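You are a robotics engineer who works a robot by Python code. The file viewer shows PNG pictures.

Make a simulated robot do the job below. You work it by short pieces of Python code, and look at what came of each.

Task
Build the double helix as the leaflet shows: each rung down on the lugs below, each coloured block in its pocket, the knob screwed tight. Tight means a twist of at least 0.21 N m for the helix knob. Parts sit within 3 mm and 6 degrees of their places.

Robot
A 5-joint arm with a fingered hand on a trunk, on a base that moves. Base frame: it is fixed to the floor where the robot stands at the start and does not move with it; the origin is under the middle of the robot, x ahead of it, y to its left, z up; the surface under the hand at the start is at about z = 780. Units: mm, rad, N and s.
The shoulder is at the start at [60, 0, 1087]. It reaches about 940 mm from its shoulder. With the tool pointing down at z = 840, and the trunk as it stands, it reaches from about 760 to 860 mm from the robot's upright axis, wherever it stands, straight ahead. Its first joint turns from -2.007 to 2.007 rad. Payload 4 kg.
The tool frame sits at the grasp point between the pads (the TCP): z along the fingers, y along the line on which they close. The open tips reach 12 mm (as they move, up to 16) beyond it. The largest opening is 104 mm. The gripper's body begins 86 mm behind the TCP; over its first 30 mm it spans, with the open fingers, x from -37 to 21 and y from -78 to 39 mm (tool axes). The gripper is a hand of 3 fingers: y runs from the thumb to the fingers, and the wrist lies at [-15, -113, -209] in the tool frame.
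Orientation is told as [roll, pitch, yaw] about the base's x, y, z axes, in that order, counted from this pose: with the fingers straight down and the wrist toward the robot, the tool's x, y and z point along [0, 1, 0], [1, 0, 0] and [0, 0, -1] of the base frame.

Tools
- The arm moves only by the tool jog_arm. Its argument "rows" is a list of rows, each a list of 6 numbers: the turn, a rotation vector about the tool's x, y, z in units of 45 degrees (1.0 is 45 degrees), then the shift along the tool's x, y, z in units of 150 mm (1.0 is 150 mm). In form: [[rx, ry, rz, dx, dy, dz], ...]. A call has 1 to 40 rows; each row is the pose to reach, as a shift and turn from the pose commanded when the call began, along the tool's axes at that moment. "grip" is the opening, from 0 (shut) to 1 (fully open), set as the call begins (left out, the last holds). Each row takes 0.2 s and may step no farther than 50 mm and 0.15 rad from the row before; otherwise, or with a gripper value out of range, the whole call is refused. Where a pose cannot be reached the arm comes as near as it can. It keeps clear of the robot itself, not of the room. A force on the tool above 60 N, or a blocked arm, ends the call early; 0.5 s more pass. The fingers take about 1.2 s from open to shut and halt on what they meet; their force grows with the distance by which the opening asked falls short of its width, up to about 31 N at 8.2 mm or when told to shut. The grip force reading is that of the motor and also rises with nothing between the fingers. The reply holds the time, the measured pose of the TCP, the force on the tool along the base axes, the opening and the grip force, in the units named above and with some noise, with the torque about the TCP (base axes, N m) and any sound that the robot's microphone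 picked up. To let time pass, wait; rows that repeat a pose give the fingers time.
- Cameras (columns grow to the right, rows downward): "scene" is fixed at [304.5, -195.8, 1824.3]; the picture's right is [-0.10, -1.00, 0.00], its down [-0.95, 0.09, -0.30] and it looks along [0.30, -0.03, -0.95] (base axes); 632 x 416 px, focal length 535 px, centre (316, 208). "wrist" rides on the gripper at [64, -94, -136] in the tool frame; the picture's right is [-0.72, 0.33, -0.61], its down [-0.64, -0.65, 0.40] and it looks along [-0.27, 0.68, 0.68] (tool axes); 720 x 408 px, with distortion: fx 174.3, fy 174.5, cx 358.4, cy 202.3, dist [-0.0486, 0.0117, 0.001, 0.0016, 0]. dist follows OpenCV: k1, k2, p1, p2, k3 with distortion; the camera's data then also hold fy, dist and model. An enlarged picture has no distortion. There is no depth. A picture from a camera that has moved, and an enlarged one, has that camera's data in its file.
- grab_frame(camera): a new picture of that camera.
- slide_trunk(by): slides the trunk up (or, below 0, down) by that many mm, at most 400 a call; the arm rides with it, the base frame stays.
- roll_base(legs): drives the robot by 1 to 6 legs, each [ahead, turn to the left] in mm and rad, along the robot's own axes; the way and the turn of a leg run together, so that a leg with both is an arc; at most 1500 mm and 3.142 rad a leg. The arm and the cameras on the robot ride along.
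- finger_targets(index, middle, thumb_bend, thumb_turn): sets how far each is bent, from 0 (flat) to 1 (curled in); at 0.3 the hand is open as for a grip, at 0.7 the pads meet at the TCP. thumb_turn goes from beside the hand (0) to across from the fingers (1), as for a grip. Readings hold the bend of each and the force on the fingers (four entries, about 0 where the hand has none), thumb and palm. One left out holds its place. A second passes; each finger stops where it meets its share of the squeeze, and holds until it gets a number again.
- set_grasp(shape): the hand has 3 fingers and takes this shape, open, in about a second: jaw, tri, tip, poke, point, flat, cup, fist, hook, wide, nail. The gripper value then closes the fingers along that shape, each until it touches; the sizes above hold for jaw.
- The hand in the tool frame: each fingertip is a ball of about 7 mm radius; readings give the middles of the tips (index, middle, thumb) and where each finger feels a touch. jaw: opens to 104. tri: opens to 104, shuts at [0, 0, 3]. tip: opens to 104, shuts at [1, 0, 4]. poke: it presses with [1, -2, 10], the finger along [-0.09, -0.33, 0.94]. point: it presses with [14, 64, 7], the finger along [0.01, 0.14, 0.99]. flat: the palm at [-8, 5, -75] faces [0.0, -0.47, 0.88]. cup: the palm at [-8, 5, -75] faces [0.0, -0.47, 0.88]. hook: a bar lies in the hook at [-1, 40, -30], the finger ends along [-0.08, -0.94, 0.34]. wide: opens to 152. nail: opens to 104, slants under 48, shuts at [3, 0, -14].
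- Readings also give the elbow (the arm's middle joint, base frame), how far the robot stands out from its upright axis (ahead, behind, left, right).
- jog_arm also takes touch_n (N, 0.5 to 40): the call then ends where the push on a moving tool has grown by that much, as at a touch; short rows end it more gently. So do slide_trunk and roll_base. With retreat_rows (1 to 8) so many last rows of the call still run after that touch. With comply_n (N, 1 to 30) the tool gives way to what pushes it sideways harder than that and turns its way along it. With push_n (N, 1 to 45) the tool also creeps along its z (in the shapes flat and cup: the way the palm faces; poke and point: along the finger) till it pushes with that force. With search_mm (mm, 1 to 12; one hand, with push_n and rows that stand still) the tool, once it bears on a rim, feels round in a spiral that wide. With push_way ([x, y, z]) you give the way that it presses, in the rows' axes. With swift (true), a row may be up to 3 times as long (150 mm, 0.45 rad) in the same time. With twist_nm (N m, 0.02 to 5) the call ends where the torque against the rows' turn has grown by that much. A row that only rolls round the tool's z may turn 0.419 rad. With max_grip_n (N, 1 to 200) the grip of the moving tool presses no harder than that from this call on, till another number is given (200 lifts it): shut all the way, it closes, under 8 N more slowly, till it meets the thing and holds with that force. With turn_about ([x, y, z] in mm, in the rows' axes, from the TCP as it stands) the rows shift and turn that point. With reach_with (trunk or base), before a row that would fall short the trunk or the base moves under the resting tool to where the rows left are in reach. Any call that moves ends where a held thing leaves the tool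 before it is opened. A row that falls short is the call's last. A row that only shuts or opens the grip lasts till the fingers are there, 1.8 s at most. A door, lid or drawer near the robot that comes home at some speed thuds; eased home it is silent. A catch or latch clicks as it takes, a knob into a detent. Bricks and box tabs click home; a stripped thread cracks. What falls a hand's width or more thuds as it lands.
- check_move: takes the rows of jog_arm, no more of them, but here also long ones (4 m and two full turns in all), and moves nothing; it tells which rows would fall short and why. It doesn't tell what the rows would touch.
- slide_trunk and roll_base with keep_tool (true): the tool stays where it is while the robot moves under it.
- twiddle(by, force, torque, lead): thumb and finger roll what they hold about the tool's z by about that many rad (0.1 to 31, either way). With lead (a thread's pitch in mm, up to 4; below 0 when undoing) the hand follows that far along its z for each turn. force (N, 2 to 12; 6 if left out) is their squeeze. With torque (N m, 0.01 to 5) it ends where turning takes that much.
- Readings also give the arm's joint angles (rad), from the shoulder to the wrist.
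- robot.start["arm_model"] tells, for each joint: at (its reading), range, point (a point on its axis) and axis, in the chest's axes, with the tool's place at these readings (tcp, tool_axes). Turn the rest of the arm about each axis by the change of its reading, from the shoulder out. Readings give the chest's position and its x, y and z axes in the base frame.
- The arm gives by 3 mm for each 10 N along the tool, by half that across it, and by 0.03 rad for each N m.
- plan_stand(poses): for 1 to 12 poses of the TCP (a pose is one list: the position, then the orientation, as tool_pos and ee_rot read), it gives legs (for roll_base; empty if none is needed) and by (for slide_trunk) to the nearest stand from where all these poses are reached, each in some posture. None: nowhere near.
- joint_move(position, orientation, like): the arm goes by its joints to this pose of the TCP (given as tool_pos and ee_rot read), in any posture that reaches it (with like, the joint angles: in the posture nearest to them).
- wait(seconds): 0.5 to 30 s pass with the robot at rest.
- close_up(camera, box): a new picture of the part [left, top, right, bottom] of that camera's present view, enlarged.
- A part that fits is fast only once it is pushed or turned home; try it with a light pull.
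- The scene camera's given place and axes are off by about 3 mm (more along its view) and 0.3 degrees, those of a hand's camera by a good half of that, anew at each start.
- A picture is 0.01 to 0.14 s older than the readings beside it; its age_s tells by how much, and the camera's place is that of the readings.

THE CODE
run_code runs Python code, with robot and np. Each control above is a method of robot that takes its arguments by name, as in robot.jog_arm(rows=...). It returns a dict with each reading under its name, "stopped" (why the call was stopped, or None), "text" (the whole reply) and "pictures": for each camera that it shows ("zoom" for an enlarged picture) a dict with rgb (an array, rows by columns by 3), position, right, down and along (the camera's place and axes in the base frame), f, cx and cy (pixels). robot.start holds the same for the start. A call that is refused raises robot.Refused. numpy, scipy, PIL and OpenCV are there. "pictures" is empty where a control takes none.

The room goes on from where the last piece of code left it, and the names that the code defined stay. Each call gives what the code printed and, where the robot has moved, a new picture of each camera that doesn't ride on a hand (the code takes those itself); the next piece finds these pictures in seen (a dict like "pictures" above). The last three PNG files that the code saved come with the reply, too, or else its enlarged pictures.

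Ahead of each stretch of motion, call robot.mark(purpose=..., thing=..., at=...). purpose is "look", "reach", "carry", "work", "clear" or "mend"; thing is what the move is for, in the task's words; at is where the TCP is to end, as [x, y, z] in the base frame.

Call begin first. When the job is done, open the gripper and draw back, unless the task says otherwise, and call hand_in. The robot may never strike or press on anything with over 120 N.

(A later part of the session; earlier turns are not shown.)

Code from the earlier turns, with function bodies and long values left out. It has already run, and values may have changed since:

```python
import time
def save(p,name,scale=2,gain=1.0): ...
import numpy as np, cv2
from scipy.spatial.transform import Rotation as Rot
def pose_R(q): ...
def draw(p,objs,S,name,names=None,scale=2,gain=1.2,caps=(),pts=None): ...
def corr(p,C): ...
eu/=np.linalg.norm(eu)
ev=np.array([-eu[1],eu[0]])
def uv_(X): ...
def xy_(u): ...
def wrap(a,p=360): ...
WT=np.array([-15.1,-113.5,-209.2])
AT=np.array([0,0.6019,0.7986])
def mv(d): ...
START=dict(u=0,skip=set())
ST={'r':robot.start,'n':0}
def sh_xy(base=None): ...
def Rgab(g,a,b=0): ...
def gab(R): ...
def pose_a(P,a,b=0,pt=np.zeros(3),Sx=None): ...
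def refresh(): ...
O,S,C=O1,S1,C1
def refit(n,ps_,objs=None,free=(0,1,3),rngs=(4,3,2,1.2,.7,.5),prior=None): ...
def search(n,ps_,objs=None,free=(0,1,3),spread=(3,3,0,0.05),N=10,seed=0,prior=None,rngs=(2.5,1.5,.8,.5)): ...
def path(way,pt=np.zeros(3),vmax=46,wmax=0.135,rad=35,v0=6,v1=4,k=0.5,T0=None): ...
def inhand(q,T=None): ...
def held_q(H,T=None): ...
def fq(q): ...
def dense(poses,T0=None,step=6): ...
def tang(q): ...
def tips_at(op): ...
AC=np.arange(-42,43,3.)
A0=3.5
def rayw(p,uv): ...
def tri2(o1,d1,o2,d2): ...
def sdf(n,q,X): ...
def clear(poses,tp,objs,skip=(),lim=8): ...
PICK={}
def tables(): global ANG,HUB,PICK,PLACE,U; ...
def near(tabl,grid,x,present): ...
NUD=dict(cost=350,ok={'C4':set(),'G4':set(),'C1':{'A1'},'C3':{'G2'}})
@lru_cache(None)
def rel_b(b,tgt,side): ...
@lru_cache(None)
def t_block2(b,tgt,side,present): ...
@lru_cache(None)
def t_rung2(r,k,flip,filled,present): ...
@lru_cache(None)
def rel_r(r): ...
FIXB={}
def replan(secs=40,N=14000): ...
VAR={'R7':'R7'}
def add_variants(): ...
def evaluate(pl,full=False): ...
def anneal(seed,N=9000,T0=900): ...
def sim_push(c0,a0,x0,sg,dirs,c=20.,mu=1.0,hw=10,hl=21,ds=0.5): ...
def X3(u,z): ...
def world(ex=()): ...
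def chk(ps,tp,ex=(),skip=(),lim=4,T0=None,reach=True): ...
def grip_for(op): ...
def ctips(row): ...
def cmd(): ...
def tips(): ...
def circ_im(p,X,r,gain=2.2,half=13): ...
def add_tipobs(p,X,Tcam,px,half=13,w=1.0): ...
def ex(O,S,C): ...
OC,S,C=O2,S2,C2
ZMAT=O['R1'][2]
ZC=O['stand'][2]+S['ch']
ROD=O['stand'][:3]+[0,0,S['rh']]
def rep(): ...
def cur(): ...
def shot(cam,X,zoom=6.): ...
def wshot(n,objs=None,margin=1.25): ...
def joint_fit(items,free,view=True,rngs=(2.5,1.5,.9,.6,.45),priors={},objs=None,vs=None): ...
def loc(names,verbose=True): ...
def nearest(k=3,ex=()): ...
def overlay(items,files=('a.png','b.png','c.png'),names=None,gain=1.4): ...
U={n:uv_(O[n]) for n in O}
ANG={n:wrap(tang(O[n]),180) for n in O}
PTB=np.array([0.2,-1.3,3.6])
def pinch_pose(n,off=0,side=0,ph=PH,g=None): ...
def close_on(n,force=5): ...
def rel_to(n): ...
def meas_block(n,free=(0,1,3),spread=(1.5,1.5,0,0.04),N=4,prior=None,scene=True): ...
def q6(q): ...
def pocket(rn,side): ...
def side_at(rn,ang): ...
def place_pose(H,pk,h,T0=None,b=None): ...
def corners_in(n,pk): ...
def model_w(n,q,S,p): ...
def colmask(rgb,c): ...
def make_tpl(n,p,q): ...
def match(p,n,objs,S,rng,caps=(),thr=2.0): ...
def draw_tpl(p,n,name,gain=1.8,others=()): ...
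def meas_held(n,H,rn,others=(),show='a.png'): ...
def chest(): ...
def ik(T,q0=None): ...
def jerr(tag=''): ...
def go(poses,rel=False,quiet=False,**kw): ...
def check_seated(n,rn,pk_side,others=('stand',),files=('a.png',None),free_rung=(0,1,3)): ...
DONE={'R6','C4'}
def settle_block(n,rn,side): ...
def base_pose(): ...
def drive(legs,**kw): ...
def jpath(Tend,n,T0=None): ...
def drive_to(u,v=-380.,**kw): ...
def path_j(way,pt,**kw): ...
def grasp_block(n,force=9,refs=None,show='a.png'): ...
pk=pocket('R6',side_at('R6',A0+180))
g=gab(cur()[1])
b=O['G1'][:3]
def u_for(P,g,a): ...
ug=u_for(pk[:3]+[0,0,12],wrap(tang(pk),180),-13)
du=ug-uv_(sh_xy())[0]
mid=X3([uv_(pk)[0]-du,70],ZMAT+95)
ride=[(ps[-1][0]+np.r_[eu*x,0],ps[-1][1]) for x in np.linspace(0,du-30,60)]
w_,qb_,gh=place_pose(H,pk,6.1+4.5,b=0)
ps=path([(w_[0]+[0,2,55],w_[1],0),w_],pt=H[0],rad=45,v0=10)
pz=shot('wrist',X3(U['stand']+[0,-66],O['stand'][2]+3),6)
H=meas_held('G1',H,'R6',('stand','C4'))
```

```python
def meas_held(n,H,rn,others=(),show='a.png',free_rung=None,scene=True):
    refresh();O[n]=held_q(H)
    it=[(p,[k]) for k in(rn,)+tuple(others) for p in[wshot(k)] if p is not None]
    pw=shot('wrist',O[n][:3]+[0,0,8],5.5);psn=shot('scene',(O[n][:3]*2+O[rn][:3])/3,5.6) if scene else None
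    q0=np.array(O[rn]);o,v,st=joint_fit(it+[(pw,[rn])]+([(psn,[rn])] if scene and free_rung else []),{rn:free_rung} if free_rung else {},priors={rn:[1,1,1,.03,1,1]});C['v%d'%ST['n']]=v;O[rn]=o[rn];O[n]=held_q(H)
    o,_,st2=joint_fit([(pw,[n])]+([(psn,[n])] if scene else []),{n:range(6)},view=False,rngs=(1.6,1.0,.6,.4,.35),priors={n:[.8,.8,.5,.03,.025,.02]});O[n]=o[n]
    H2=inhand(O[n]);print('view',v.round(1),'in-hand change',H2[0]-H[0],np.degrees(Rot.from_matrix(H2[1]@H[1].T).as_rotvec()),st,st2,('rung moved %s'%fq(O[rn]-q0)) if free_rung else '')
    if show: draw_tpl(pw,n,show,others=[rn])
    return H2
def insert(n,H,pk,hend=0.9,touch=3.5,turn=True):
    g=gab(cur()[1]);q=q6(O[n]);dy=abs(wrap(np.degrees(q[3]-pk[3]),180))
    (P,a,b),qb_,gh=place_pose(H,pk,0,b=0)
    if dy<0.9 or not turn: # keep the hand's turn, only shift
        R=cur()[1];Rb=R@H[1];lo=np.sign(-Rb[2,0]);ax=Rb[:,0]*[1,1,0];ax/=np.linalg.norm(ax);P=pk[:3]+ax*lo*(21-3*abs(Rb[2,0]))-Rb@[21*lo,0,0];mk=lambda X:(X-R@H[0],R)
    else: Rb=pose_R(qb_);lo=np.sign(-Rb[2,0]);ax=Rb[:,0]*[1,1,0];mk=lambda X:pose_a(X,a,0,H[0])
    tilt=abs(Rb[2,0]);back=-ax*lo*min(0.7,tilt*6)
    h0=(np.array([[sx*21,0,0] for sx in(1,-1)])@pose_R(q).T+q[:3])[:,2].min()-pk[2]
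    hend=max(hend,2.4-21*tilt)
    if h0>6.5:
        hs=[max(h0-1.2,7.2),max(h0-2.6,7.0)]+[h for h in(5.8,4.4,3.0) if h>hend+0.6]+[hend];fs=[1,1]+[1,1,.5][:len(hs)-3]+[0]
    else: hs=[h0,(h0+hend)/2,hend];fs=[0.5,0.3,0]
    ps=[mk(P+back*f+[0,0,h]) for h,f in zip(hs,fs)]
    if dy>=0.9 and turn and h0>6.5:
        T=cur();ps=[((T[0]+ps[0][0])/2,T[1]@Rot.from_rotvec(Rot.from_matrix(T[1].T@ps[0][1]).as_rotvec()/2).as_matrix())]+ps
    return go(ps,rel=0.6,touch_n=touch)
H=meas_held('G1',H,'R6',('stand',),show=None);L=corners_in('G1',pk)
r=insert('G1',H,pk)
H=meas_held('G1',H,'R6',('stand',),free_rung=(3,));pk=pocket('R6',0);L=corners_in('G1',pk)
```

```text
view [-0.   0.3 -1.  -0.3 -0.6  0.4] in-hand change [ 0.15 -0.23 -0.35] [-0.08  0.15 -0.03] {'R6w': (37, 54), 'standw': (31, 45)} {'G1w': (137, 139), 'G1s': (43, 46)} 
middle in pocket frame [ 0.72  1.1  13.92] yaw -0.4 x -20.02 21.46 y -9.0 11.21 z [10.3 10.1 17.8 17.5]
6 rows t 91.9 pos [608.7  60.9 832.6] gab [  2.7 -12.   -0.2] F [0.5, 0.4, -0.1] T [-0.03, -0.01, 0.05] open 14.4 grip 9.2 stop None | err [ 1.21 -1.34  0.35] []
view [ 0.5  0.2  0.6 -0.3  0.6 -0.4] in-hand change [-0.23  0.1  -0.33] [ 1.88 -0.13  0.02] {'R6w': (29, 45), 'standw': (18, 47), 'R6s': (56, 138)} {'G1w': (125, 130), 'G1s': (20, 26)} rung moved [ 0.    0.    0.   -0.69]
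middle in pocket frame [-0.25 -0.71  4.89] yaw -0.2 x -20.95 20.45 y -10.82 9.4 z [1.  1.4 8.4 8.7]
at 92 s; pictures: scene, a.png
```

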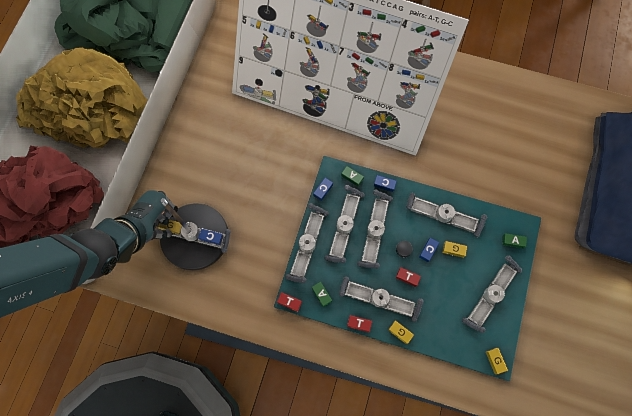

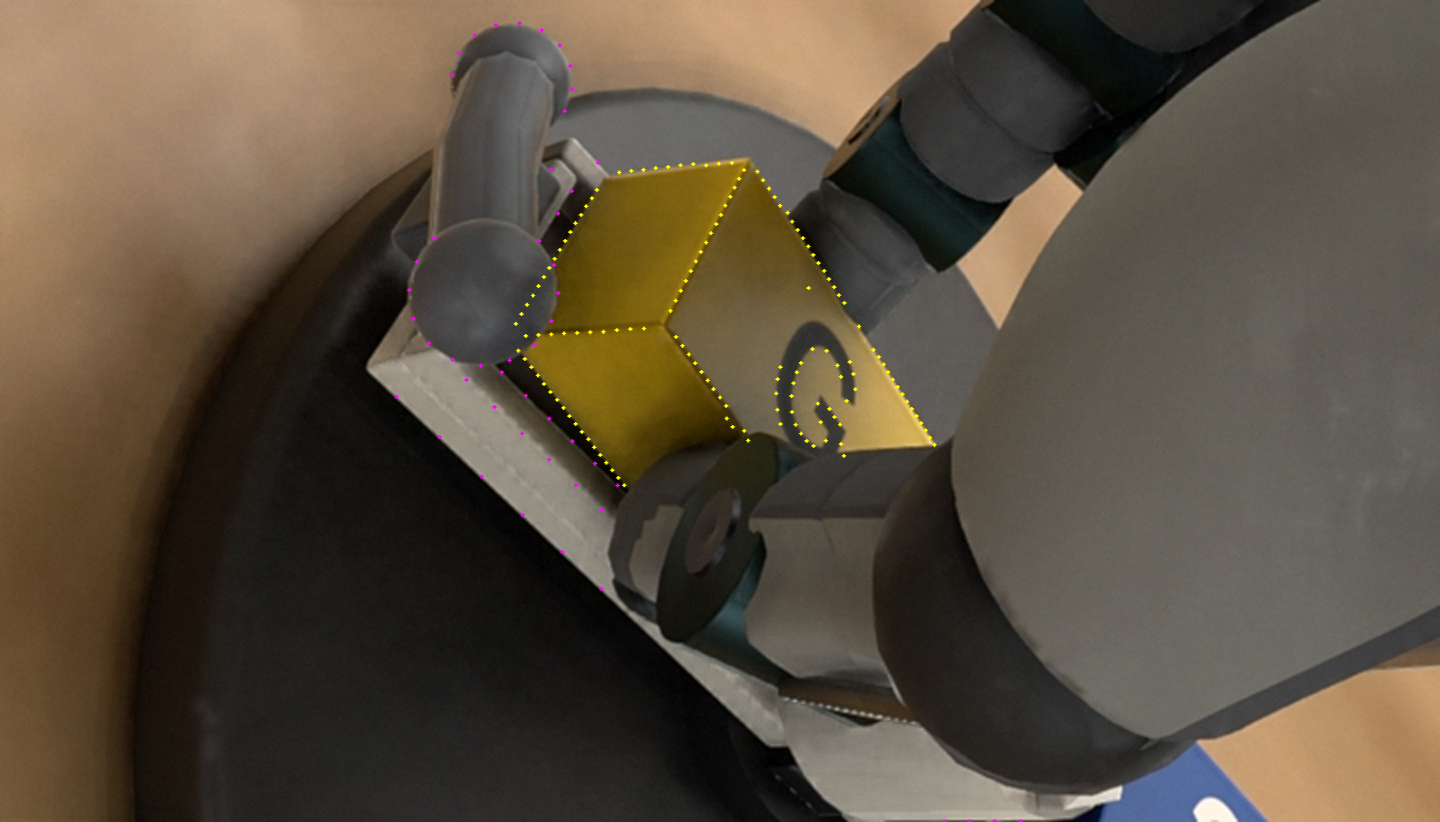

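```python
def release(n,rn,side,down=1.5,op=0.31,others=('stand',),**kw):
    T=cur();robot.mark(purpose='clear',thing=n,at=list(map(float,T[0]+[0,0,-down])))
    r=go([(T[0]+[0,0,-down],T[1])]*3,rel=True,grip=op);check_seated(n,rn,side,others=others,**kw)
NAME={'A':'green A block','T':'red T block','G':'yellow G block','C':'blue C block'}
def release(n,rn,side,down=1.5,op=0.31,others=('stand',),**kw):
    T=cur();robot.mark(purpose='clear',thing=NAME[n[0]],at=list(map(float,T[0]+[0,0,-down])))
    r=go([(T[0]+[0,0,-down],T[1])]*3,rel=True,grip=op);check_seated(n,rn,side,others=others,**kw)
release('G1','R6',0,files=('a.png','b.png'))
```

```text
3 rows t 93.1 pos [609.6  61.  827.7] gab [  2.7 -12.   -0.2] F [0.1, 0.1, 0.3] T [-0.03, -0.03, 0.03] open 33.0 grip 0.0 stop None | err [ 0.41 -1.27  0.04] ['mean force: [0.12, 0.36, 0.27]']
R6 moved [-0.06 -0.54  0.    0.09] angle -177.4 {'R6w': (32, 50), 'standw': (23, 42), 'R6s': (127, 159)} {'G1w': (27, 33), 'G1s': (29, 37)}
middle in pocket frame [-0.02  0.    1.56] yaw 0.6 x -21.11 21.08 y -10.2 10.21 z [1.5 1.3 1.8 1.6]
at 93 s; pictures: scene, a.png, b.png
```

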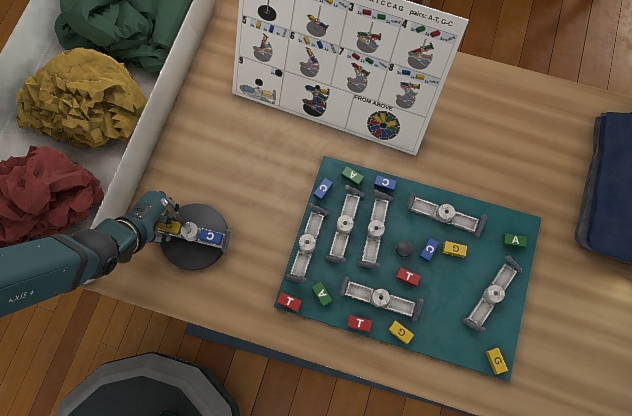

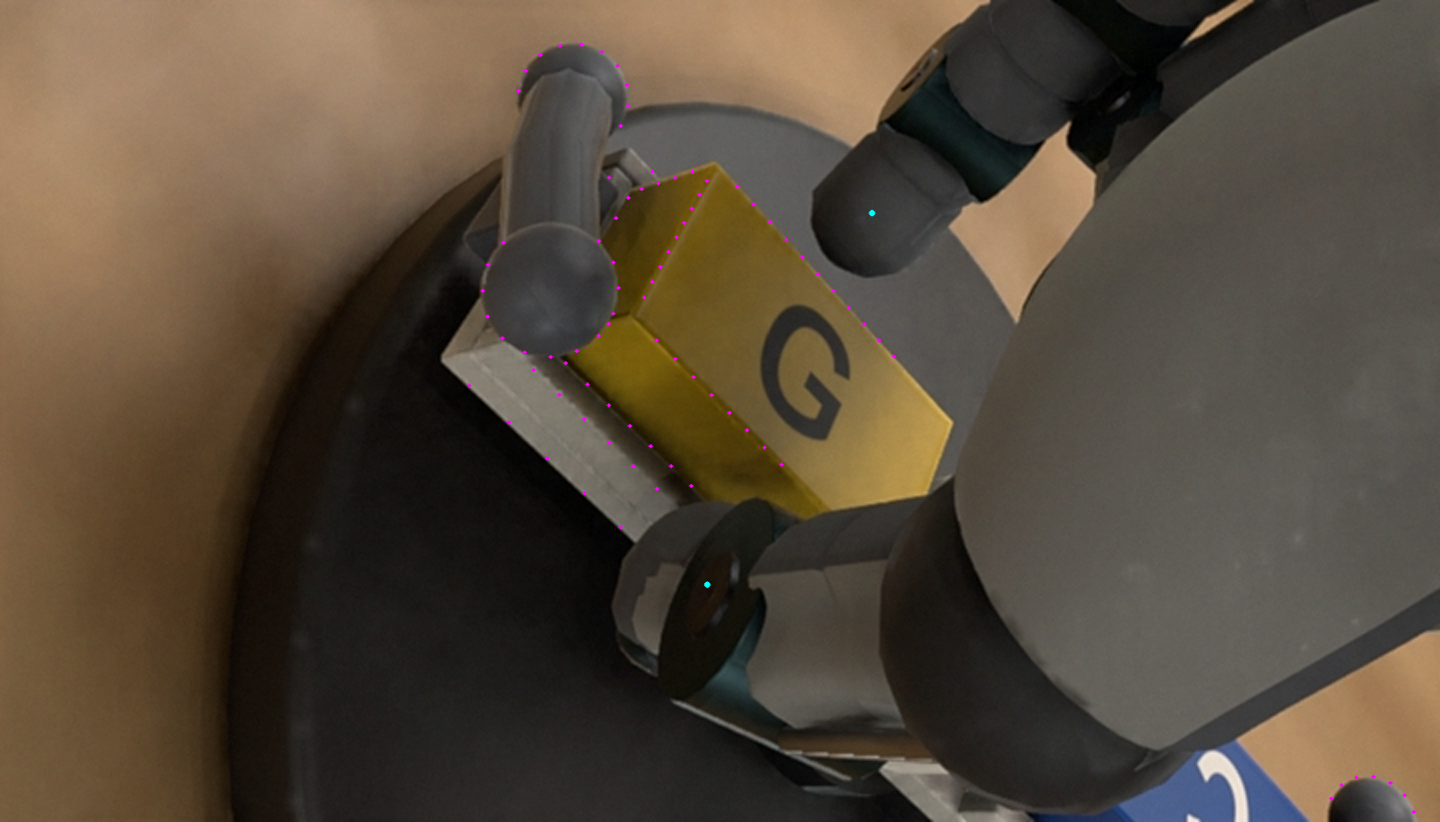

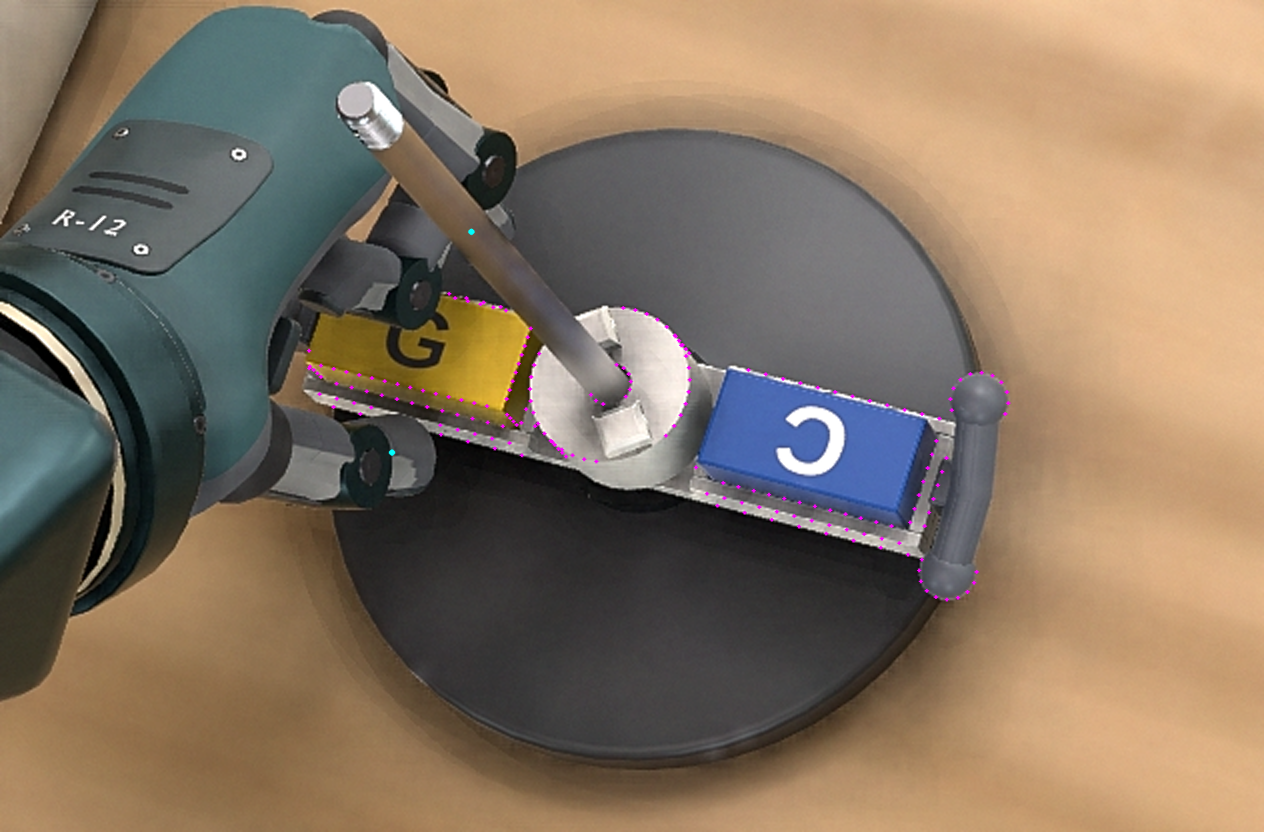

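```python
S['pz']=5.2;RIM=S['th']-S['pz']
DONE|={'G1'};FIXB[1,1]='G1';settle_block('G1','R6',0);settle_block('C4','R6',1)
NUD['ok'].pop('C4');ZMAT=O['R1'][2]
def retable():
    tables()
    if 'R7' not in DONE and len(VAR)>1: add_variants()
    if 'G3' not in DONE:
        for k in PICK:
            if k[0]=='G3': PICK[k]=[frozenset() if a<=6 else l for a,l in zip(AC,PICK[k])]
VB=-378.;retable();START['u']=-400
plB=replan(40,N=14000)
```

```text
[7113, 7113, 7113, 7113, 7113, 7113, 7113, 7113, 8318, 11372]
(2, 'R2', 1) u 140 -> -60  a 30 -> -61  g -27 -> -18  az 6 -> 16
(2, 'A1', 1, 'stand') u -60 -> 40  a 7 -> -6  g -17 -> 40  az -8 -> 31
(2, 'T1', 0, 'stand') u 40 -> 180  a -5 -> -4  g -7 -> 40  az -14 -> 34
(3, 'T3', 1, 'mat') u 180 -> 260  a 3 -> 4  g 3 -> -10  az 6 -> -4
(3, 'A2', 0, 'mat') u 260 -> 260  a -12 -> -1  g 7 -> -10  az -8 -> -12
(3, 'R7n-10', 0) u 260 -> 260  a 30 -> 35  g -44 -> 7  az -10 -> 41
(4, 'G2', 0, 'mat') u 260 -> 260  a -3 -> 2  g 3 -> -4  az -0 -> -1
(4, 'C3', 1, 'mat') u 260 -> 260  a 99 -> 7  g -4 -> -4  az 5 -> 5
(4, 'R4', 0) u 260 -> 260  a 30 -> 75  g -33 -> 7  az 1 -> 41
(5, 'C1', 1, 'mat') u 260 -> 260  a 99 -> 6  g 15 -> -1  az 22 -> 7
(5, 'G4', 0, 'mat') u 260 -> 260  a 99 -> 12  g -29 -> -1  az -13 -> 15
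(5, 'R5', 1) u 260 -> 60  a 30 -> -49  g -24 -> -7  az 9 -> 27
(6, 'R1', 0) u 60 -> 60  a 30 -> 72  g -29 -> -7  az 5 -> 27
(6, 'T2', 0, 'stand') u 60 -> -80  a 10 -> 12  g -6 -> 4  az 7 -> 19
(6, 'A3', 1, 'stand') u -80 -> 40  a 21 -> 15  g -42 -> 4  az -16 -> 22
(7, 'R3', 0) u 40 -> 40  a 30 -> -87  g -41 -> -9  az -8 -> 25
(7, 'G3', 1, 'stand') u 40 -> 40  a 1 -> -12  g -21 -> 40  az -19 -> 24
(7, 'C2', 0, 'stand') u 40 -> 40  a -3 -> -6  g -1 -> 40  az -4 -> 31
7113.375397970469 1520.0 8
at 93 s; pictures: none, as the robot has not moved
```

```python
tp40=tips_at(41);PTH=tp40[[0,2]].mean(0)
for u in(-60,0,40,80,140):
    Sx=xy_(np.array([u,-377.]));s=''
    for a in(20,24,28):
        T=pose_a(O['R2'][:3]+[0,0,21.5],a,0,PTH,Sx);cl=clear([T],tp40,world(),lim=5);T2=pose_a(np.r_[ROD[:2],ZC+27.3+21.5],a,0,PTH,Sx)
        cl={k:v for k,v in cl.items() if k not in(('th3','R2'),('ix3','R2')) or v[0]<2};k=min(cl,key=lambda k:cl[k][0]) if cl else None
        s+=' | a%d g%.0f %-14s turn %.0f'%(a,gab(T[1])[0],'%s/%s %.1f'%(k+(cl[k][0],)) if k else '-',wrap(A0+36-ANG['R2']-gab(T2[1])[0]+gab(T[1])[0],180))
    print(u,s)
for a in(16,20,24,28): print(a,min(v[0] for k,v in clear([pose_a(np.r_[ROD[:2],ZC+48],a,0,PTH)],tips_at(30),{'stand':O['stand']},lim=40).items() if k[0] not in('th3','ix3') and k[1]=='stand'))
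```

```text
-60  | a20 g-35 md1/R3 4.3     turn -79 | a24 g-40 md1/R3 1.4     turn -79 | a28 g-43 md1/R3 -0.8    turn -79
0  | a20 g-30 -              turn -79 | a24 g-34 md1/R3 2.7     turn -79 | a28 g-38 md1/R3 -0.1    turn -79
40  | a20 g-27 -              turn -79 | a24 g-31 md1/R3 3.8     turn -79 | a28 g-34 md1/R3 0.7     turn -79
80  | a20 g-23 -              turn -79 | a24 g-27 -              turn -79 | a28 g-31 md1/R3 1.9     turn -79
140  | a20 g-18 -              turn -78 | a24 g-22 -              turn -78 | a28 g-26 md1/R3 4.1     turn -78
16 1.1
20 7.1
24 10.6
28 12.6
at 93 s; pictures: none, as the robot has not moved
```

```python
T=cur();g=gab(T[1]);s=T[0]+T[1]@PTB
ps=path([(s+np.r_[-eu*3,62],g[1],0),(X3([-305,70],s[2]+75),0,0)],pt=PTB,rad=45,v1=12);chk(ps,tips_at(41),lim=6)
ride=[(ps[-1][0]+np.r_[eu*x,0],ps[-1][1]) for x in np.linspace(0,380,50)];print(clear(ride,tips_at(41),world(),lim=30))
robot.mark(purpose='reach',thing='rung 2',at=list(map(float,O['R2'][:3]+[0,0,24])))
r=go(ps)
r=drive_to(-60)
qs=shot('scene',O['R6'][:3],5);o,_,st=joint_fit([(qs,['R6','C4','G1'])],{'R6':(0,1,3),'C4':(0,1,3),'G1':(0,1,3)},view=False,rngs=(1.5,1,.6,.45));print(st,fq(o['R6']-O['R6']),tang(o['R6']))
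for n in('R6','C4','G1'): O[n]=o[n]
corners_in('C4',pocket('R6',1));corners_in('G1',pocket('R6',0));overlay([qs],names=['R6','C4','G1','stand'])
AR=21;G=O['R2'][:3]+[0,0,21.5]
ps=path([(G+[0,0,75],AR,0),(G,AR,0)],pt=PTH,rad=50,v0=10);chk(ps,tips_at(41),lim=6)
```

```text
8 rows; every row is in reach ; gaps {}
{('ix1', 'stand'): (28.7, 6)}
8 rows t 95.2 pos [532.3 106.7 904.3] gab [-15.    0.1  -0.3] F [0.6, 0.3, 0.7] T [0.02, -0.02, 0.0] open 34.2 grip 0.1 stop None | err [ 0.04  0.44 -0.08] []
t 97.5 pos [ 398.6 -219.2  905.1] gab [-15.3  -0.1  -0.1] F [-0.4, 0.3, 0.6] T [-0.05, 0.05, 0.06] open 34.2 grip 0.1 stop None 
 base [  -0.74 -376.31] heading 90.1 odo [-0.8, -4.0, 1.176] shoulder [ -59.04 -377.11] tool [47.92 72.43] j [1.84, 0.298, 0.0, 2.313, 0.0, -0.117, -0.003] chest z 1086.7 []
{'R6s': (142, 187), 'C4s': (48, 54), 'G1s': (39, 54)} [ 0.04  0.05  0.   -0.08] -177.4683170865523
middle in pocket frame [ 0.08 -0.04  0.  ] yaw 0.1 x -20.93 21.1 y -10.08 9.99 z [0. 0. 0. 0.]
middle in pocket frame [ 0.28 -0.22  0.  ] yaw 0.3 x -20.78 21.34 y -10.34 9.9 z [0. 0. 0. 0.]
11 rows; every row is in reach ; gaps {('th3', 'R2'): (4.8, 35), ('ix3', 'R2'): (4.5, 36), ('md1', 'R3'): (3.5, 36), ('md2', 'R3'): (5.0, 36)}
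at 97 s; pictures: scene, a.png
```

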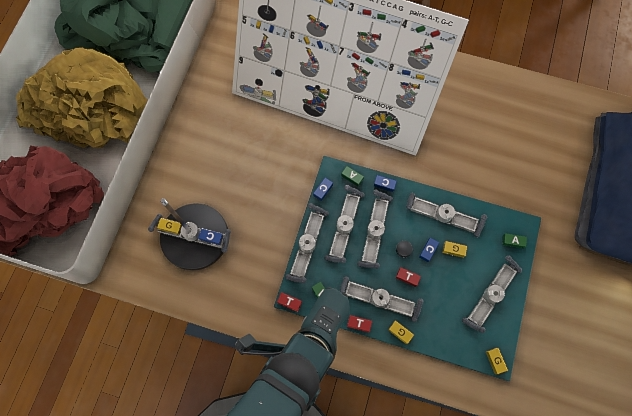

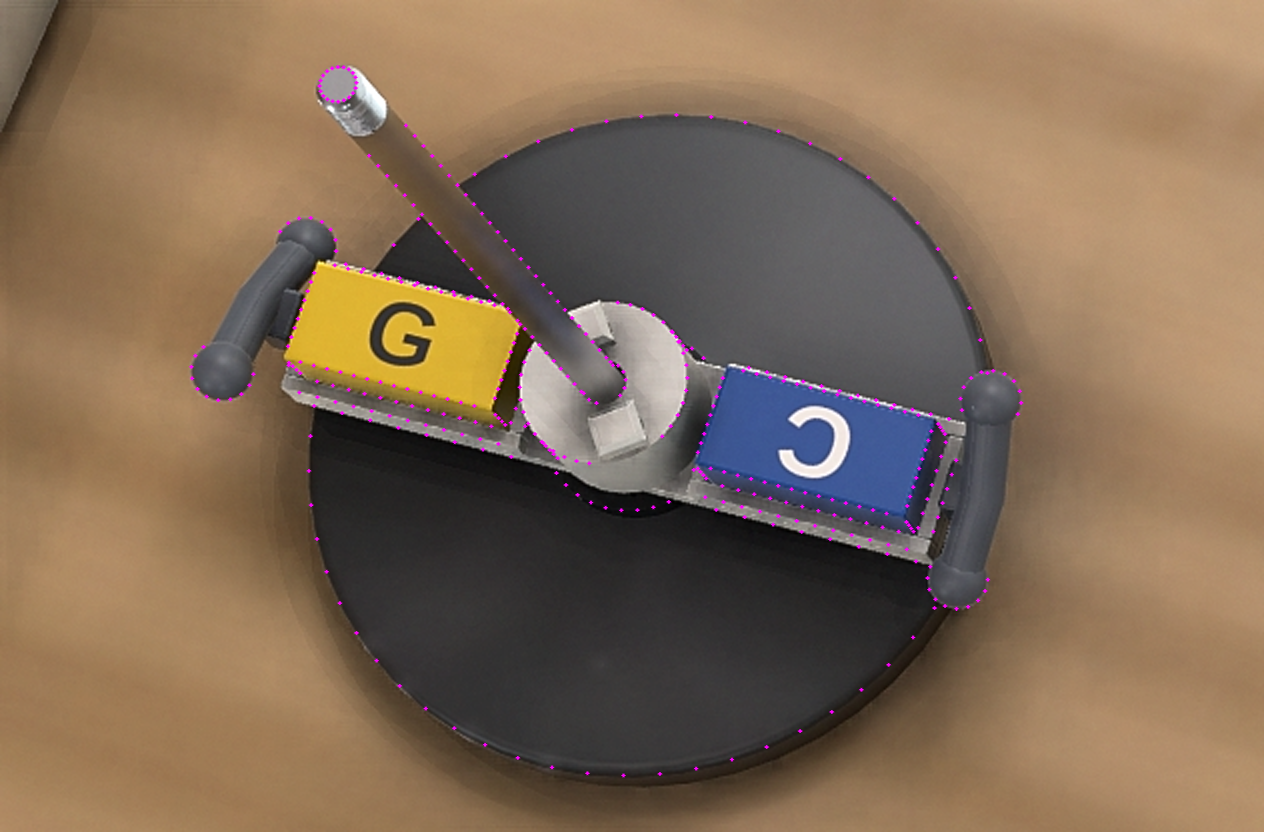

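```python
import inspect
names=['cur','rep','cmd','tips','gab','Rgab','solve_a','solve_g','pose_a','path','chk','clear','world','tips_at','go','drive_to','drive','u_for','loc','nearest','shot','wshot','search','refit','inhand','held_q','q6','fq','rel_to','pinch_pose','meas_block','grasp_block','pocket','side_at','place_pose','meas_held','corners_in','insert','release','settle_block','meas_rung','plan_turn','build_turn','overlay','look']
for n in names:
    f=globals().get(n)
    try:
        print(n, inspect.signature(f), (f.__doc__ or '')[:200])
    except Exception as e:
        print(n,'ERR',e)
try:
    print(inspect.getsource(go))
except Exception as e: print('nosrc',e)
print(cur()); print({k:np.round(v,2).tolist() for k,v in O.items()})
```

```text
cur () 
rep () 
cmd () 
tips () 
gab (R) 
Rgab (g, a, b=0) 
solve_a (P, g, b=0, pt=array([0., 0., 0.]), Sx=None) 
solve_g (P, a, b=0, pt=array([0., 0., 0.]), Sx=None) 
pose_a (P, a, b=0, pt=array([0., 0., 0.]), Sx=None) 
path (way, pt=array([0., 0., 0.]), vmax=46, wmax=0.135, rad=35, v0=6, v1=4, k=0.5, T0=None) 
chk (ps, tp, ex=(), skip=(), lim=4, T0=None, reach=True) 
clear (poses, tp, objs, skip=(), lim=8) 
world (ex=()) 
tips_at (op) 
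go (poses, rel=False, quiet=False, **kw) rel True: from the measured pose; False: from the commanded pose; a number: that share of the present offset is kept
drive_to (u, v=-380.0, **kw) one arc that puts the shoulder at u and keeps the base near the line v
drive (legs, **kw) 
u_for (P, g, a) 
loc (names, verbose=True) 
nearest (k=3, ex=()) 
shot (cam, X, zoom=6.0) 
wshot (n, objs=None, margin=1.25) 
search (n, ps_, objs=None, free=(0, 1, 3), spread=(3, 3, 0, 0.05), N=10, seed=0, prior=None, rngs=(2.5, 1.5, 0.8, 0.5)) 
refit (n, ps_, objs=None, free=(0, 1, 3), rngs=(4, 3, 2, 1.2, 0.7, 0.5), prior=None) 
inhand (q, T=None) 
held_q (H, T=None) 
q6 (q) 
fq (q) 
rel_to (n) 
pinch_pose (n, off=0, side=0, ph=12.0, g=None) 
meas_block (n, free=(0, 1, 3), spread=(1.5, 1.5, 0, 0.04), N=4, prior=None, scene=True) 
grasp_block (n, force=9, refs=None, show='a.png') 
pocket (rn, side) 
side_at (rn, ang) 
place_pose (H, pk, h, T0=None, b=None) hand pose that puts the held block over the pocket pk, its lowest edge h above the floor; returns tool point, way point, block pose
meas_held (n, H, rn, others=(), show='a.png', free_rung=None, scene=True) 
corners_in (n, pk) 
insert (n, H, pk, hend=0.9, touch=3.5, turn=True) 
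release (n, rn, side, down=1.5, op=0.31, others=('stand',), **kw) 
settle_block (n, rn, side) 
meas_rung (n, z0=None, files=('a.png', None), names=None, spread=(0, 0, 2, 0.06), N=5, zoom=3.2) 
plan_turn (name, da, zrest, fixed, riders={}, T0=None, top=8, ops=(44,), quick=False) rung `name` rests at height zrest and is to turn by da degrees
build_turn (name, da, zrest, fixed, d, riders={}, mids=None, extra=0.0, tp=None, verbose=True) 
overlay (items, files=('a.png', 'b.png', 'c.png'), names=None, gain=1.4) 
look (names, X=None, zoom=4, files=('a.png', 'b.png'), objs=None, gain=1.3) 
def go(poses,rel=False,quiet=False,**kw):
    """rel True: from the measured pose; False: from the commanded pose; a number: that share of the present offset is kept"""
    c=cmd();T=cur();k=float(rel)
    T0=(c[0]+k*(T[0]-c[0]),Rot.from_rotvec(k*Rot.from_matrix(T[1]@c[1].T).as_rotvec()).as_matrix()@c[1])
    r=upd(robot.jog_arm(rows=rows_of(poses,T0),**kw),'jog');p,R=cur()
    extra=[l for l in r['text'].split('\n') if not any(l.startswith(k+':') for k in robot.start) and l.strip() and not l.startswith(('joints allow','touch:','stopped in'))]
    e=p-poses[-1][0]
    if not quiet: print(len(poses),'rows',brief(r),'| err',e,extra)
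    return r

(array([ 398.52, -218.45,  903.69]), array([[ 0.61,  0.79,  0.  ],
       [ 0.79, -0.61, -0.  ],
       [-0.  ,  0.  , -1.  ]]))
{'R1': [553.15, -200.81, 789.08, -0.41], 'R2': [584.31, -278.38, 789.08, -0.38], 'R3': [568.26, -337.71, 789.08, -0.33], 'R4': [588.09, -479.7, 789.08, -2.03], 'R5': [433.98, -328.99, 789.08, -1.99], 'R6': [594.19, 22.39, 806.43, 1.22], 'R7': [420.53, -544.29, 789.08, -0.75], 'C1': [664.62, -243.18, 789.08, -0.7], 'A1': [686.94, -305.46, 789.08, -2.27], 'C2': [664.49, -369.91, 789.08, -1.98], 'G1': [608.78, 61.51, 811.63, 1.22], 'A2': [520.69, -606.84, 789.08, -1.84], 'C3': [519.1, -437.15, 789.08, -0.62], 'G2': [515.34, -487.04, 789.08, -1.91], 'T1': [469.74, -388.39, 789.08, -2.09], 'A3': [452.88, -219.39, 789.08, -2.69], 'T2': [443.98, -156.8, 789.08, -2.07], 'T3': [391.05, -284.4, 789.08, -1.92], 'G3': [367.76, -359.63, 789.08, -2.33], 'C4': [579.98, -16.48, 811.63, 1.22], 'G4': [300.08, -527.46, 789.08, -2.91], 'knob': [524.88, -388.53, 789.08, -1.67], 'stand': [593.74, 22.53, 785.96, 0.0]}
at 97 s; pictures: none, as the robot has not moved
```

```python
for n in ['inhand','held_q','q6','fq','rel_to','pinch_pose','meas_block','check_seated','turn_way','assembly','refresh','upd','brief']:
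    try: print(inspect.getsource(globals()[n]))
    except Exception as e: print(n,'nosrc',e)
from PIL import Image
r=robot.grab_frame(camera='scene');Image.fromarray(r['pictures']['scene']['rgb']).resize((1264,832),Image.LANCZOS).save('a.png')
print(r['text'][:3000])
```

```text
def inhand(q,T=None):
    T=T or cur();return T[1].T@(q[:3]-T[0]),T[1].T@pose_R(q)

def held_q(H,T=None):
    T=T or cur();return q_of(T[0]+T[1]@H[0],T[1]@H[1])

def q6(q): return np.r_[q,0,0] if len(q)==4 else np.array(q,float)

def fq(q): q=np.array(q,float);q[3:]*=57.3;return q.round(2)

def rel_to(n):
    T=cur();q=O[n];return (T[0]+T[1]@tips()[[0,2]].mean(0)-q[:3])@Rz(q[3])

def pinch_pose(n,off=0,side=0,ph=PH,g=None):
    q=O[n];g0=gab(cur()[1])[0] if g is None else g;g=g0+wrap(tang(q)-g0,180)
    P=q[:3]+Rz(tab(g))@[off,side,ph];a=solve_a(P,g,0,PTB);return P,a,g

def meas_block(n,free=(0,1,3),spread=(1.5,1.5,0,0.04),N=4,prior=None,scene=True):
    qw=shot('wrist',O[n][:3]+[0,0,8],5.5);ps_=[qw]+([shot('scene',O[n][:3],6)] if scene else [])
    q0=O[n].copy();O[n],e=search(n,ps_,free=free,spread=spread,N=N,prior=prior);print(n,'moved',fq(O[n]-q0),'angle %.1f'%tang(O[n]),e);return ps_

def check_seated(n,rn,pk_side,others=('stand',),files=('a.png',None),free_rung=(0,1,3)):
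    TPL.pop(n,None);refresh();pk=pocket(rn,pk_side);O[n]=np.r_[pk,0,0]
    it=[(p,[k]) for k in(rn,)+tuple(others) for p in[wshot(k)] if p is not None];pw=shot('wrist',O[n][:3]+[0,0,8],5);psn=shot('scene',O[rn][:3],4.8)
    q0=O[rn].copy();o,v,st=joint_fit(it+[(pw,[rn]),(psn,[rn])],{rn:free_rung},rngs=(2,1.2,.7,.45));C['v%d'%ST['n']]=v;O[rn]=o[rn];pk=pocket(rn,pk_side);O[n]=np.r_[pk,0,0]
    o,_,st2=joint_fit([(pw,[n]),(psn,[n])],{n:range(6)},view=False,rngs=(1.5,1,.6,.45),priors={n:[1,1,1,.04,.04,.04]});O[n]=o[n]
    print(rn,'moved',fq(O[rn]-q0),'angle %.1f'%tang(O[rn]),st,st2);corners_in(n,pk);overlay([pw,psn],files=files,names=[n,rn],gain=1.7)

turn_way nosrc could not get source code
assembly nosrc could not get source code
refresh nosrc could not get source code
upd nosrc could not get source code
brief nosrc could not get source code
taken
at 97 s; pictures: a.png
```

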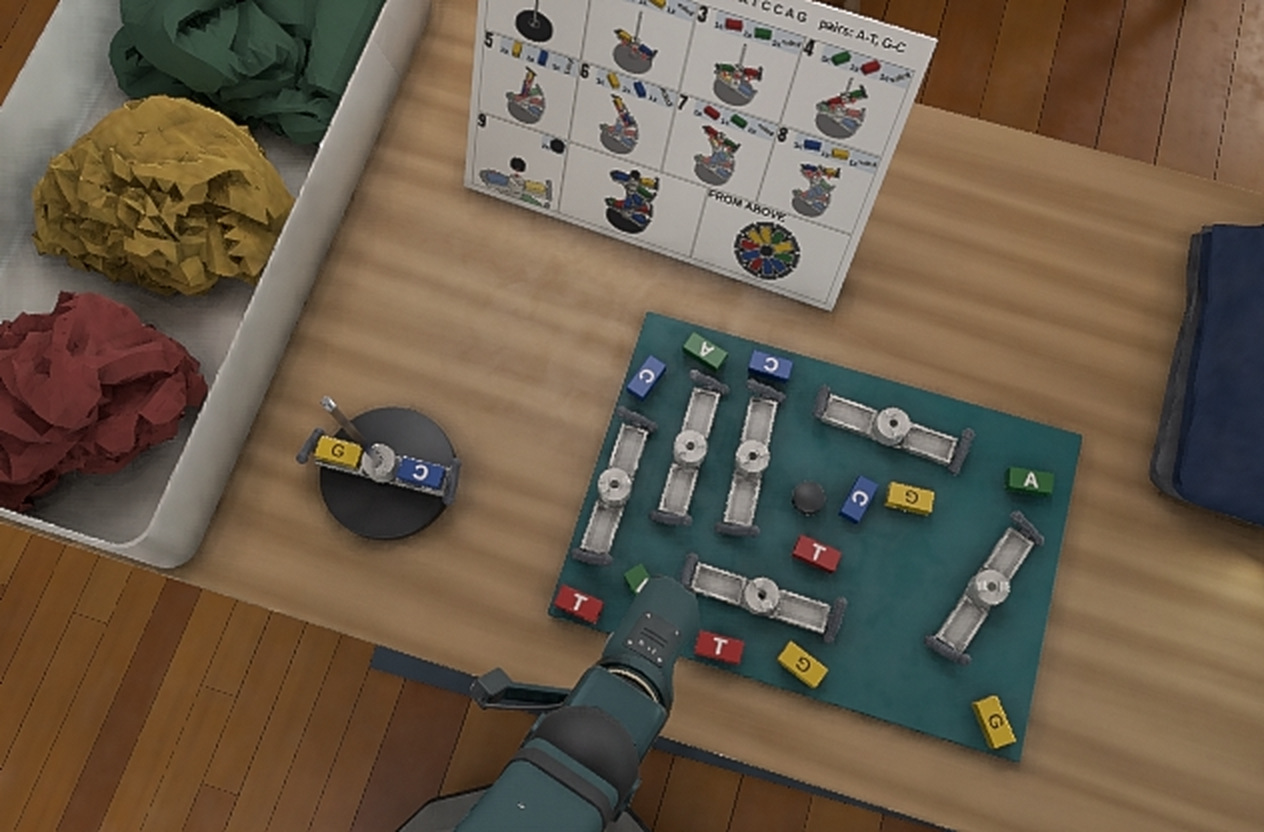

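```python
AR=21; G=O['R2'][:3]+[0,0,21.5]
ps=path([(G+[0,0,75],AR,0),(G,AR,0)],pt=PTH,rad=50,v0=10)
cl=chk(ps,tips_at(41),lim=6)
print(gab(ps[-1][1]))
robot.mark(purpose='reach',thing='rung 2',at=list(map(float,ps[-1][0])))
r=go(ps,grip=0.43)
it=loc(nearest(3,ex=('R2',)))
qw=shot('wrist',O['R2'][:3]+[0,0,15],3.2);qs=shot('scene',O['R2'][:3],4.8)
q0=O['R2'].copy();O['R2'],e=search('R2',[qw,qs],N=4,spread=(1.5,1.5,0,0.03));print(fq(O['R2']-q0),e,rel_to('R2'))
T=cur();tp=T[0]+tips()@T[1].T
draw(corr(qw,C),O,S,'a.png',names=['R2'],caps=qw['caps'],pts=tp,gain=1.4)
```

```text
11 rows; every row is in reach ; gaps {('th3', 'R2'): (4.8, 35), ('ix3', 'R2'): (4.5, 36), ('md1', 'R3'): (3.5, 36), ('md2', 'R3'): (5.0, 36)}
[-36.38  21.     0.  ]
11 rows t 100.0 pos [ 584.2 -281.6  814.8] gab [-36.3  20.8  -0.2] F [-0.3, -0.4, 0.5] T [0.01, 0.02, 0.0] open 44.6 grip 0.1 stop None | err [-1.38 -2.3   0.13] []
view [0.03 0.68 0.54 1.37 0.09 1.31] tool shift [1.31 0.11 1.28] {'R1w': (157, 176), 'R3w': (66, 82), 'C1w': (82, 84)}
[ 0.01  0.05  0.   -0.02] (211, 253, 0.075) [ 0.77 -2.58 23.14]
at 100 s; pictures: scene, a.png
```

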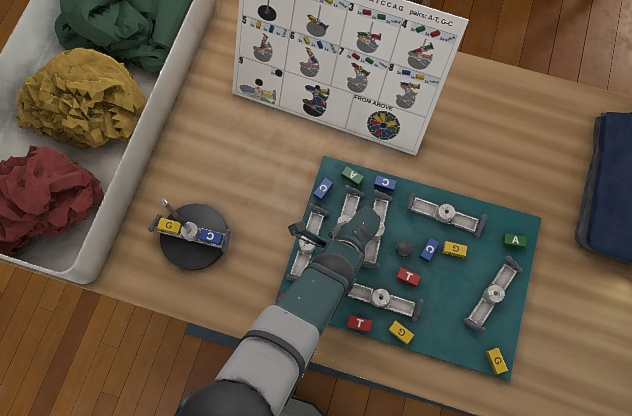

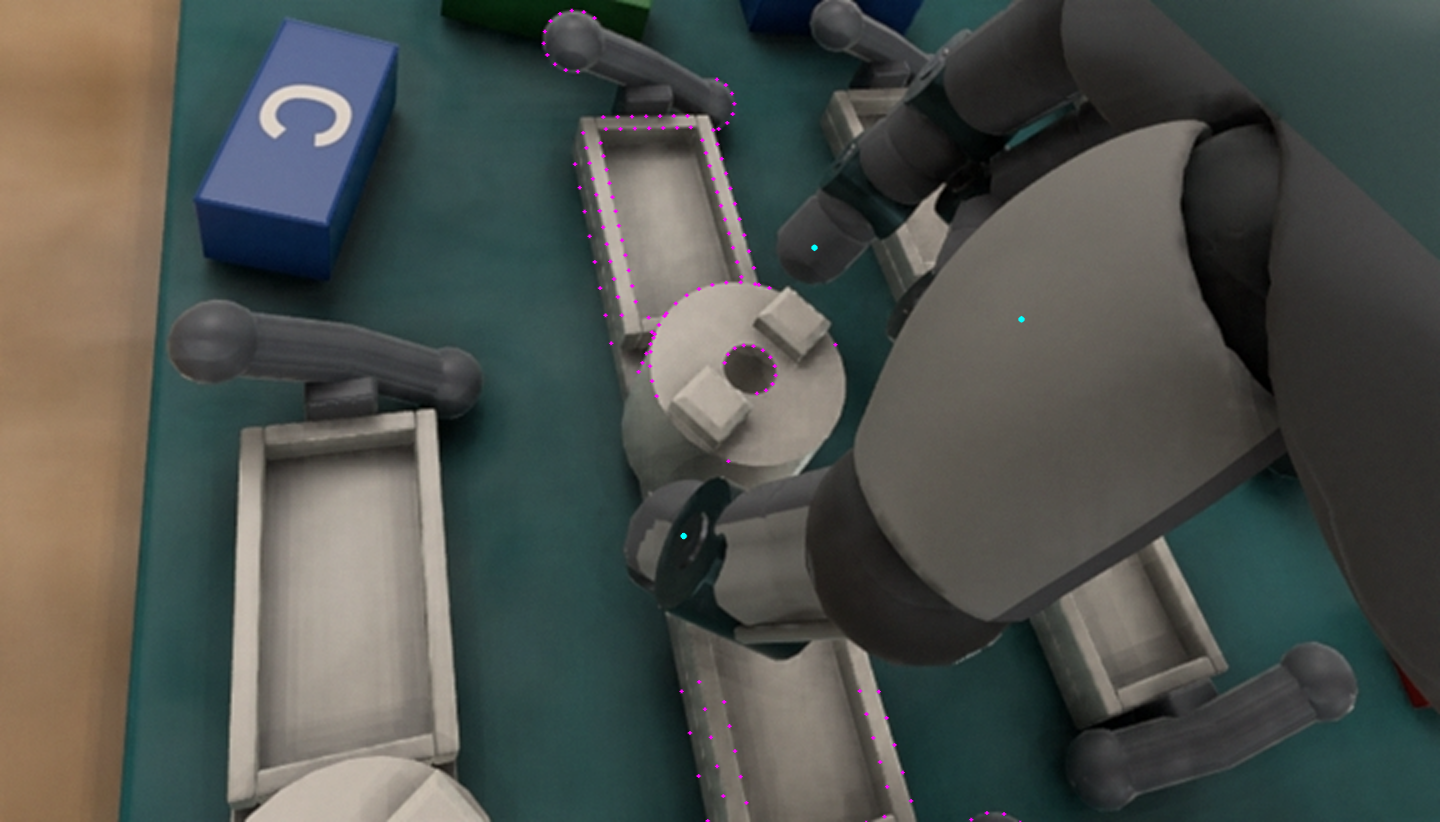

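```python
def grasp_rung(n,force=8,hz=20.5,refs=None,riders=()):
    T=cur();mid=T[0]+T[1]@tips()[[0,2]].mean(0);d=O[n][:3]+[0,0,hz]-mid
    ps=[(T[0]+d*0.7,T[1]),(T[0]+d,T[1])] if np.linalg.norm(d)>1.0 else [T]
    r=go(ps,rel=0.7,grip=0.0,max_grip_n=force);time.sleep(0.8);ST['cmd_n']=-1
    loc(refs or nearest(3,ex=(n,)+tuple(riders)))
    qw=shot('wrist',O[n][:3]+[0,0,15],3.2);qs=shot('scene',O[n][:3],4.8)
    q0=q6(O[n]);O[n],e=search(n,[qw,qs],N=4,spread=(1.5,1.5,0,0.03));O[n]=q6(O[n])
    O[n],e=refit(n,[qw,qs],free=range(6),rngs=(.8,.5),prior=0.3)
    print(n,'moved',fq(O[n]-q0),'angle %.1f'%tang(O[n]),e,'pinch',rel_to(n),'tips',tips()[0],tips()[2])
    T=cur();draw(corr(qw,C),O,S,'a.png',names=[n],caps=qw['caps'],pts=T[0]+tips()@T[1].T,gain=1.4)
    return inhand(O[n])
H=grasp_rung('R2');print(H, ST['r']['text'][:1500])
```

```text
2 rows t 100.9 pos [ 583.8 -278.8  813.2] gab [-36.2  21.   -0.1] F [1.3, -0.2, 0.4] T [0.03, -0.01, 0.02] open 28.6 grip 2.6 stop None | err [ 0.4   1.18 -0.33] []
view [-1.06  0.66  0.04  0.17 -0.65  1.19] tool shift [ 0.07 -0.81  1.25] {'R1w': (160, 178), 'R3w': (53, 78), 'C1w': (74, 84)}
R2 moved [-0.06  0.15 -0.24 -0.17  0.   -0.08] angle 90.7 (250, 0.072) pinch [-0.33  1.18 21.42] tips [-0.04 19.97  4.2 ] [  0.1  -23.09   3.04]
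(array([-8.35, -0.61, 23.35]), array([[ 0.56,  0.75,  0.36],
       [ 0.8 , -0.6 ,  0.  ],
       [ 0.21,  0.29, -0.93]])) t: 100.9
tool_pos: [583.8, -278.8, 813.2]
ee_rot: [0.367, -0.002, -1.027]
ft_force: [1.3, -0.2, 0.4]
wrist_torque: [0.03, -0.01, 0.02]
opening: 28.6
grip_force: 2.6
shape: tip
bend: [0.59, 0.93, 0.58, 1.0]
finger forces: [1.3, 0.0, 0.0, 0.0, 1.0, 0.0]
fingertips: [[0.4, 20.4, 3.3], [-7.7, -3.6, -47.8], [-0.1, -22.9, 3.9]]
touch: [[-0.5, 14.2, 4.3], -, [2.0, -16.5, 4.6]]
joint angles: [1.761, 0.864, 0.0, 1.698, 0.0, -0.15, 0.567]
elbow: [262.0, -104.3, 1278.9]
joints allow a turn about the tool's z of: [0.0, 0.0]
trunk travel left (down, up): [-600.0, 390.0]
robot x, y, heading: [-0.7, -3.8, 1.176]
stands out: [286.0, 286.0, 326.0, 680.0]
chest position: [2.4, -1.7, 1087.7]
chest axes: [[0.3838, 0.9234, 0.0001], [-0.9234, 0.3838, 0.0001], [0.0001, -0.0001, 1.0]]
at 101 s; pictures: scene, a.png
```

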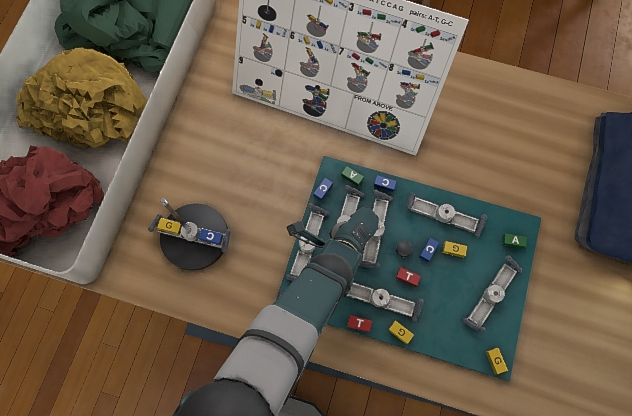

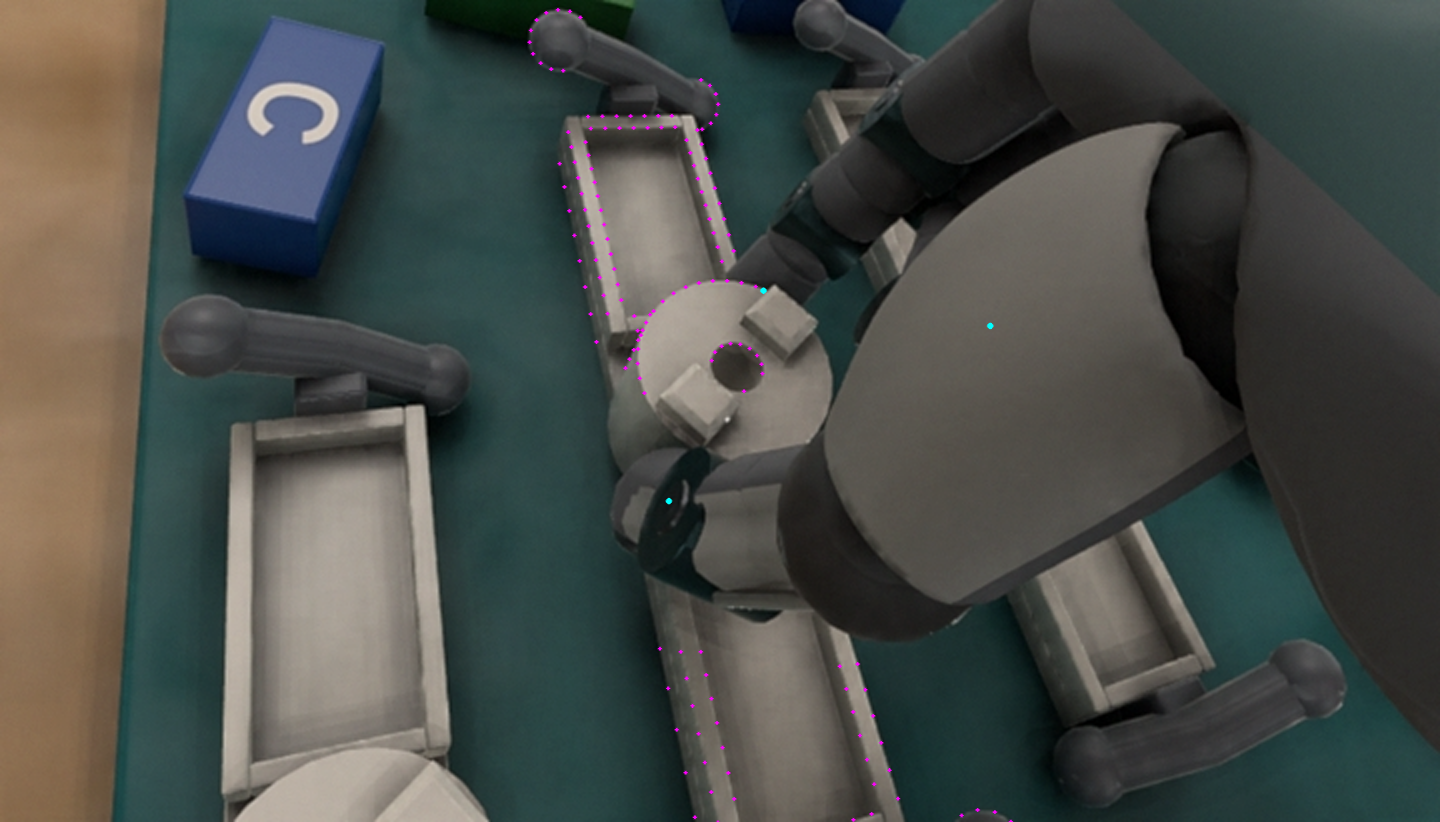

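```python
def carry_rung_path(n,H,al,up=45,first=None):
    c=O['stand'];s=np.array(O[n][:3]);d=(s-c[:3])*[1,1,0];d/=np.linalg.norm(d)
    top=np.r_[c[:2],ROD+14]
    way=[(s+[0,0,up+15],al,0),(np.r_[(c[:2]+d[:2]*110),ROD+34],al,0),(top+[0,0,22],al,0),(top,al,0)]
    return path(way,pt=H[0],rad=[45,70,22],v0=5,v1=4,k=0.45)
def held_gap(ps,H,n,ex=()):
    # least distance from the held rung's outline to the other things
    L=np.array([[x,y,z] for x in np.linspace(-64,64,9) for y in(-13,13) for z in(0,10)]+[[sx*72,sx*sy*16,z] for sx in(1,-1) for sy,z in((1,31),(-1,0))]+[[0,0,0]])
    out={}
    for j,(p,R) in enumerate(dense(ps)):
        W=p+R@H[0]+L@(R@H[1]).T
        for k,q in world((n,)+tuple(ex)).items():
            if np.linalg.norm(q[:2]-p[:2])<260:
                v=float(sdf(k,np.array(q,float),W).min())
                if v<min(12,out.get(k,(99,))[0]): out[k]=(round(v,1),j)
    return out
ps=carry_rung_path('R2',H,21)
chk(ps,tips(),ex=('R2',),lim=8);print(held_gap(ps,H,'R2'))
for p in ps: print(uv_(p[0]+p[1]@H[0]),round((p[0]+p[1]@H[0])[2],1),gab(p[1]),tang(held_q(H,p)))
```

```text
Traceback (most recent call last):
  File "code82", line 17, in <module>
    ps=carry_rung_path('R2',H,21)
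  File "code82", line 4, in carry_rung_path
    way=[(s+[0,0,up+15],al,0),(np.r_[(c[:2]+d[:2]*110),ROD+34],al,0),(top+[0,0,22],al,0),(top,al,0)]
                                                                      ~~~^~~~~~~~~
ValueError: operands could not be broadcast together with shapes (5,) (3,)
at 101 s; pictures: none, as the robot has not moved
```

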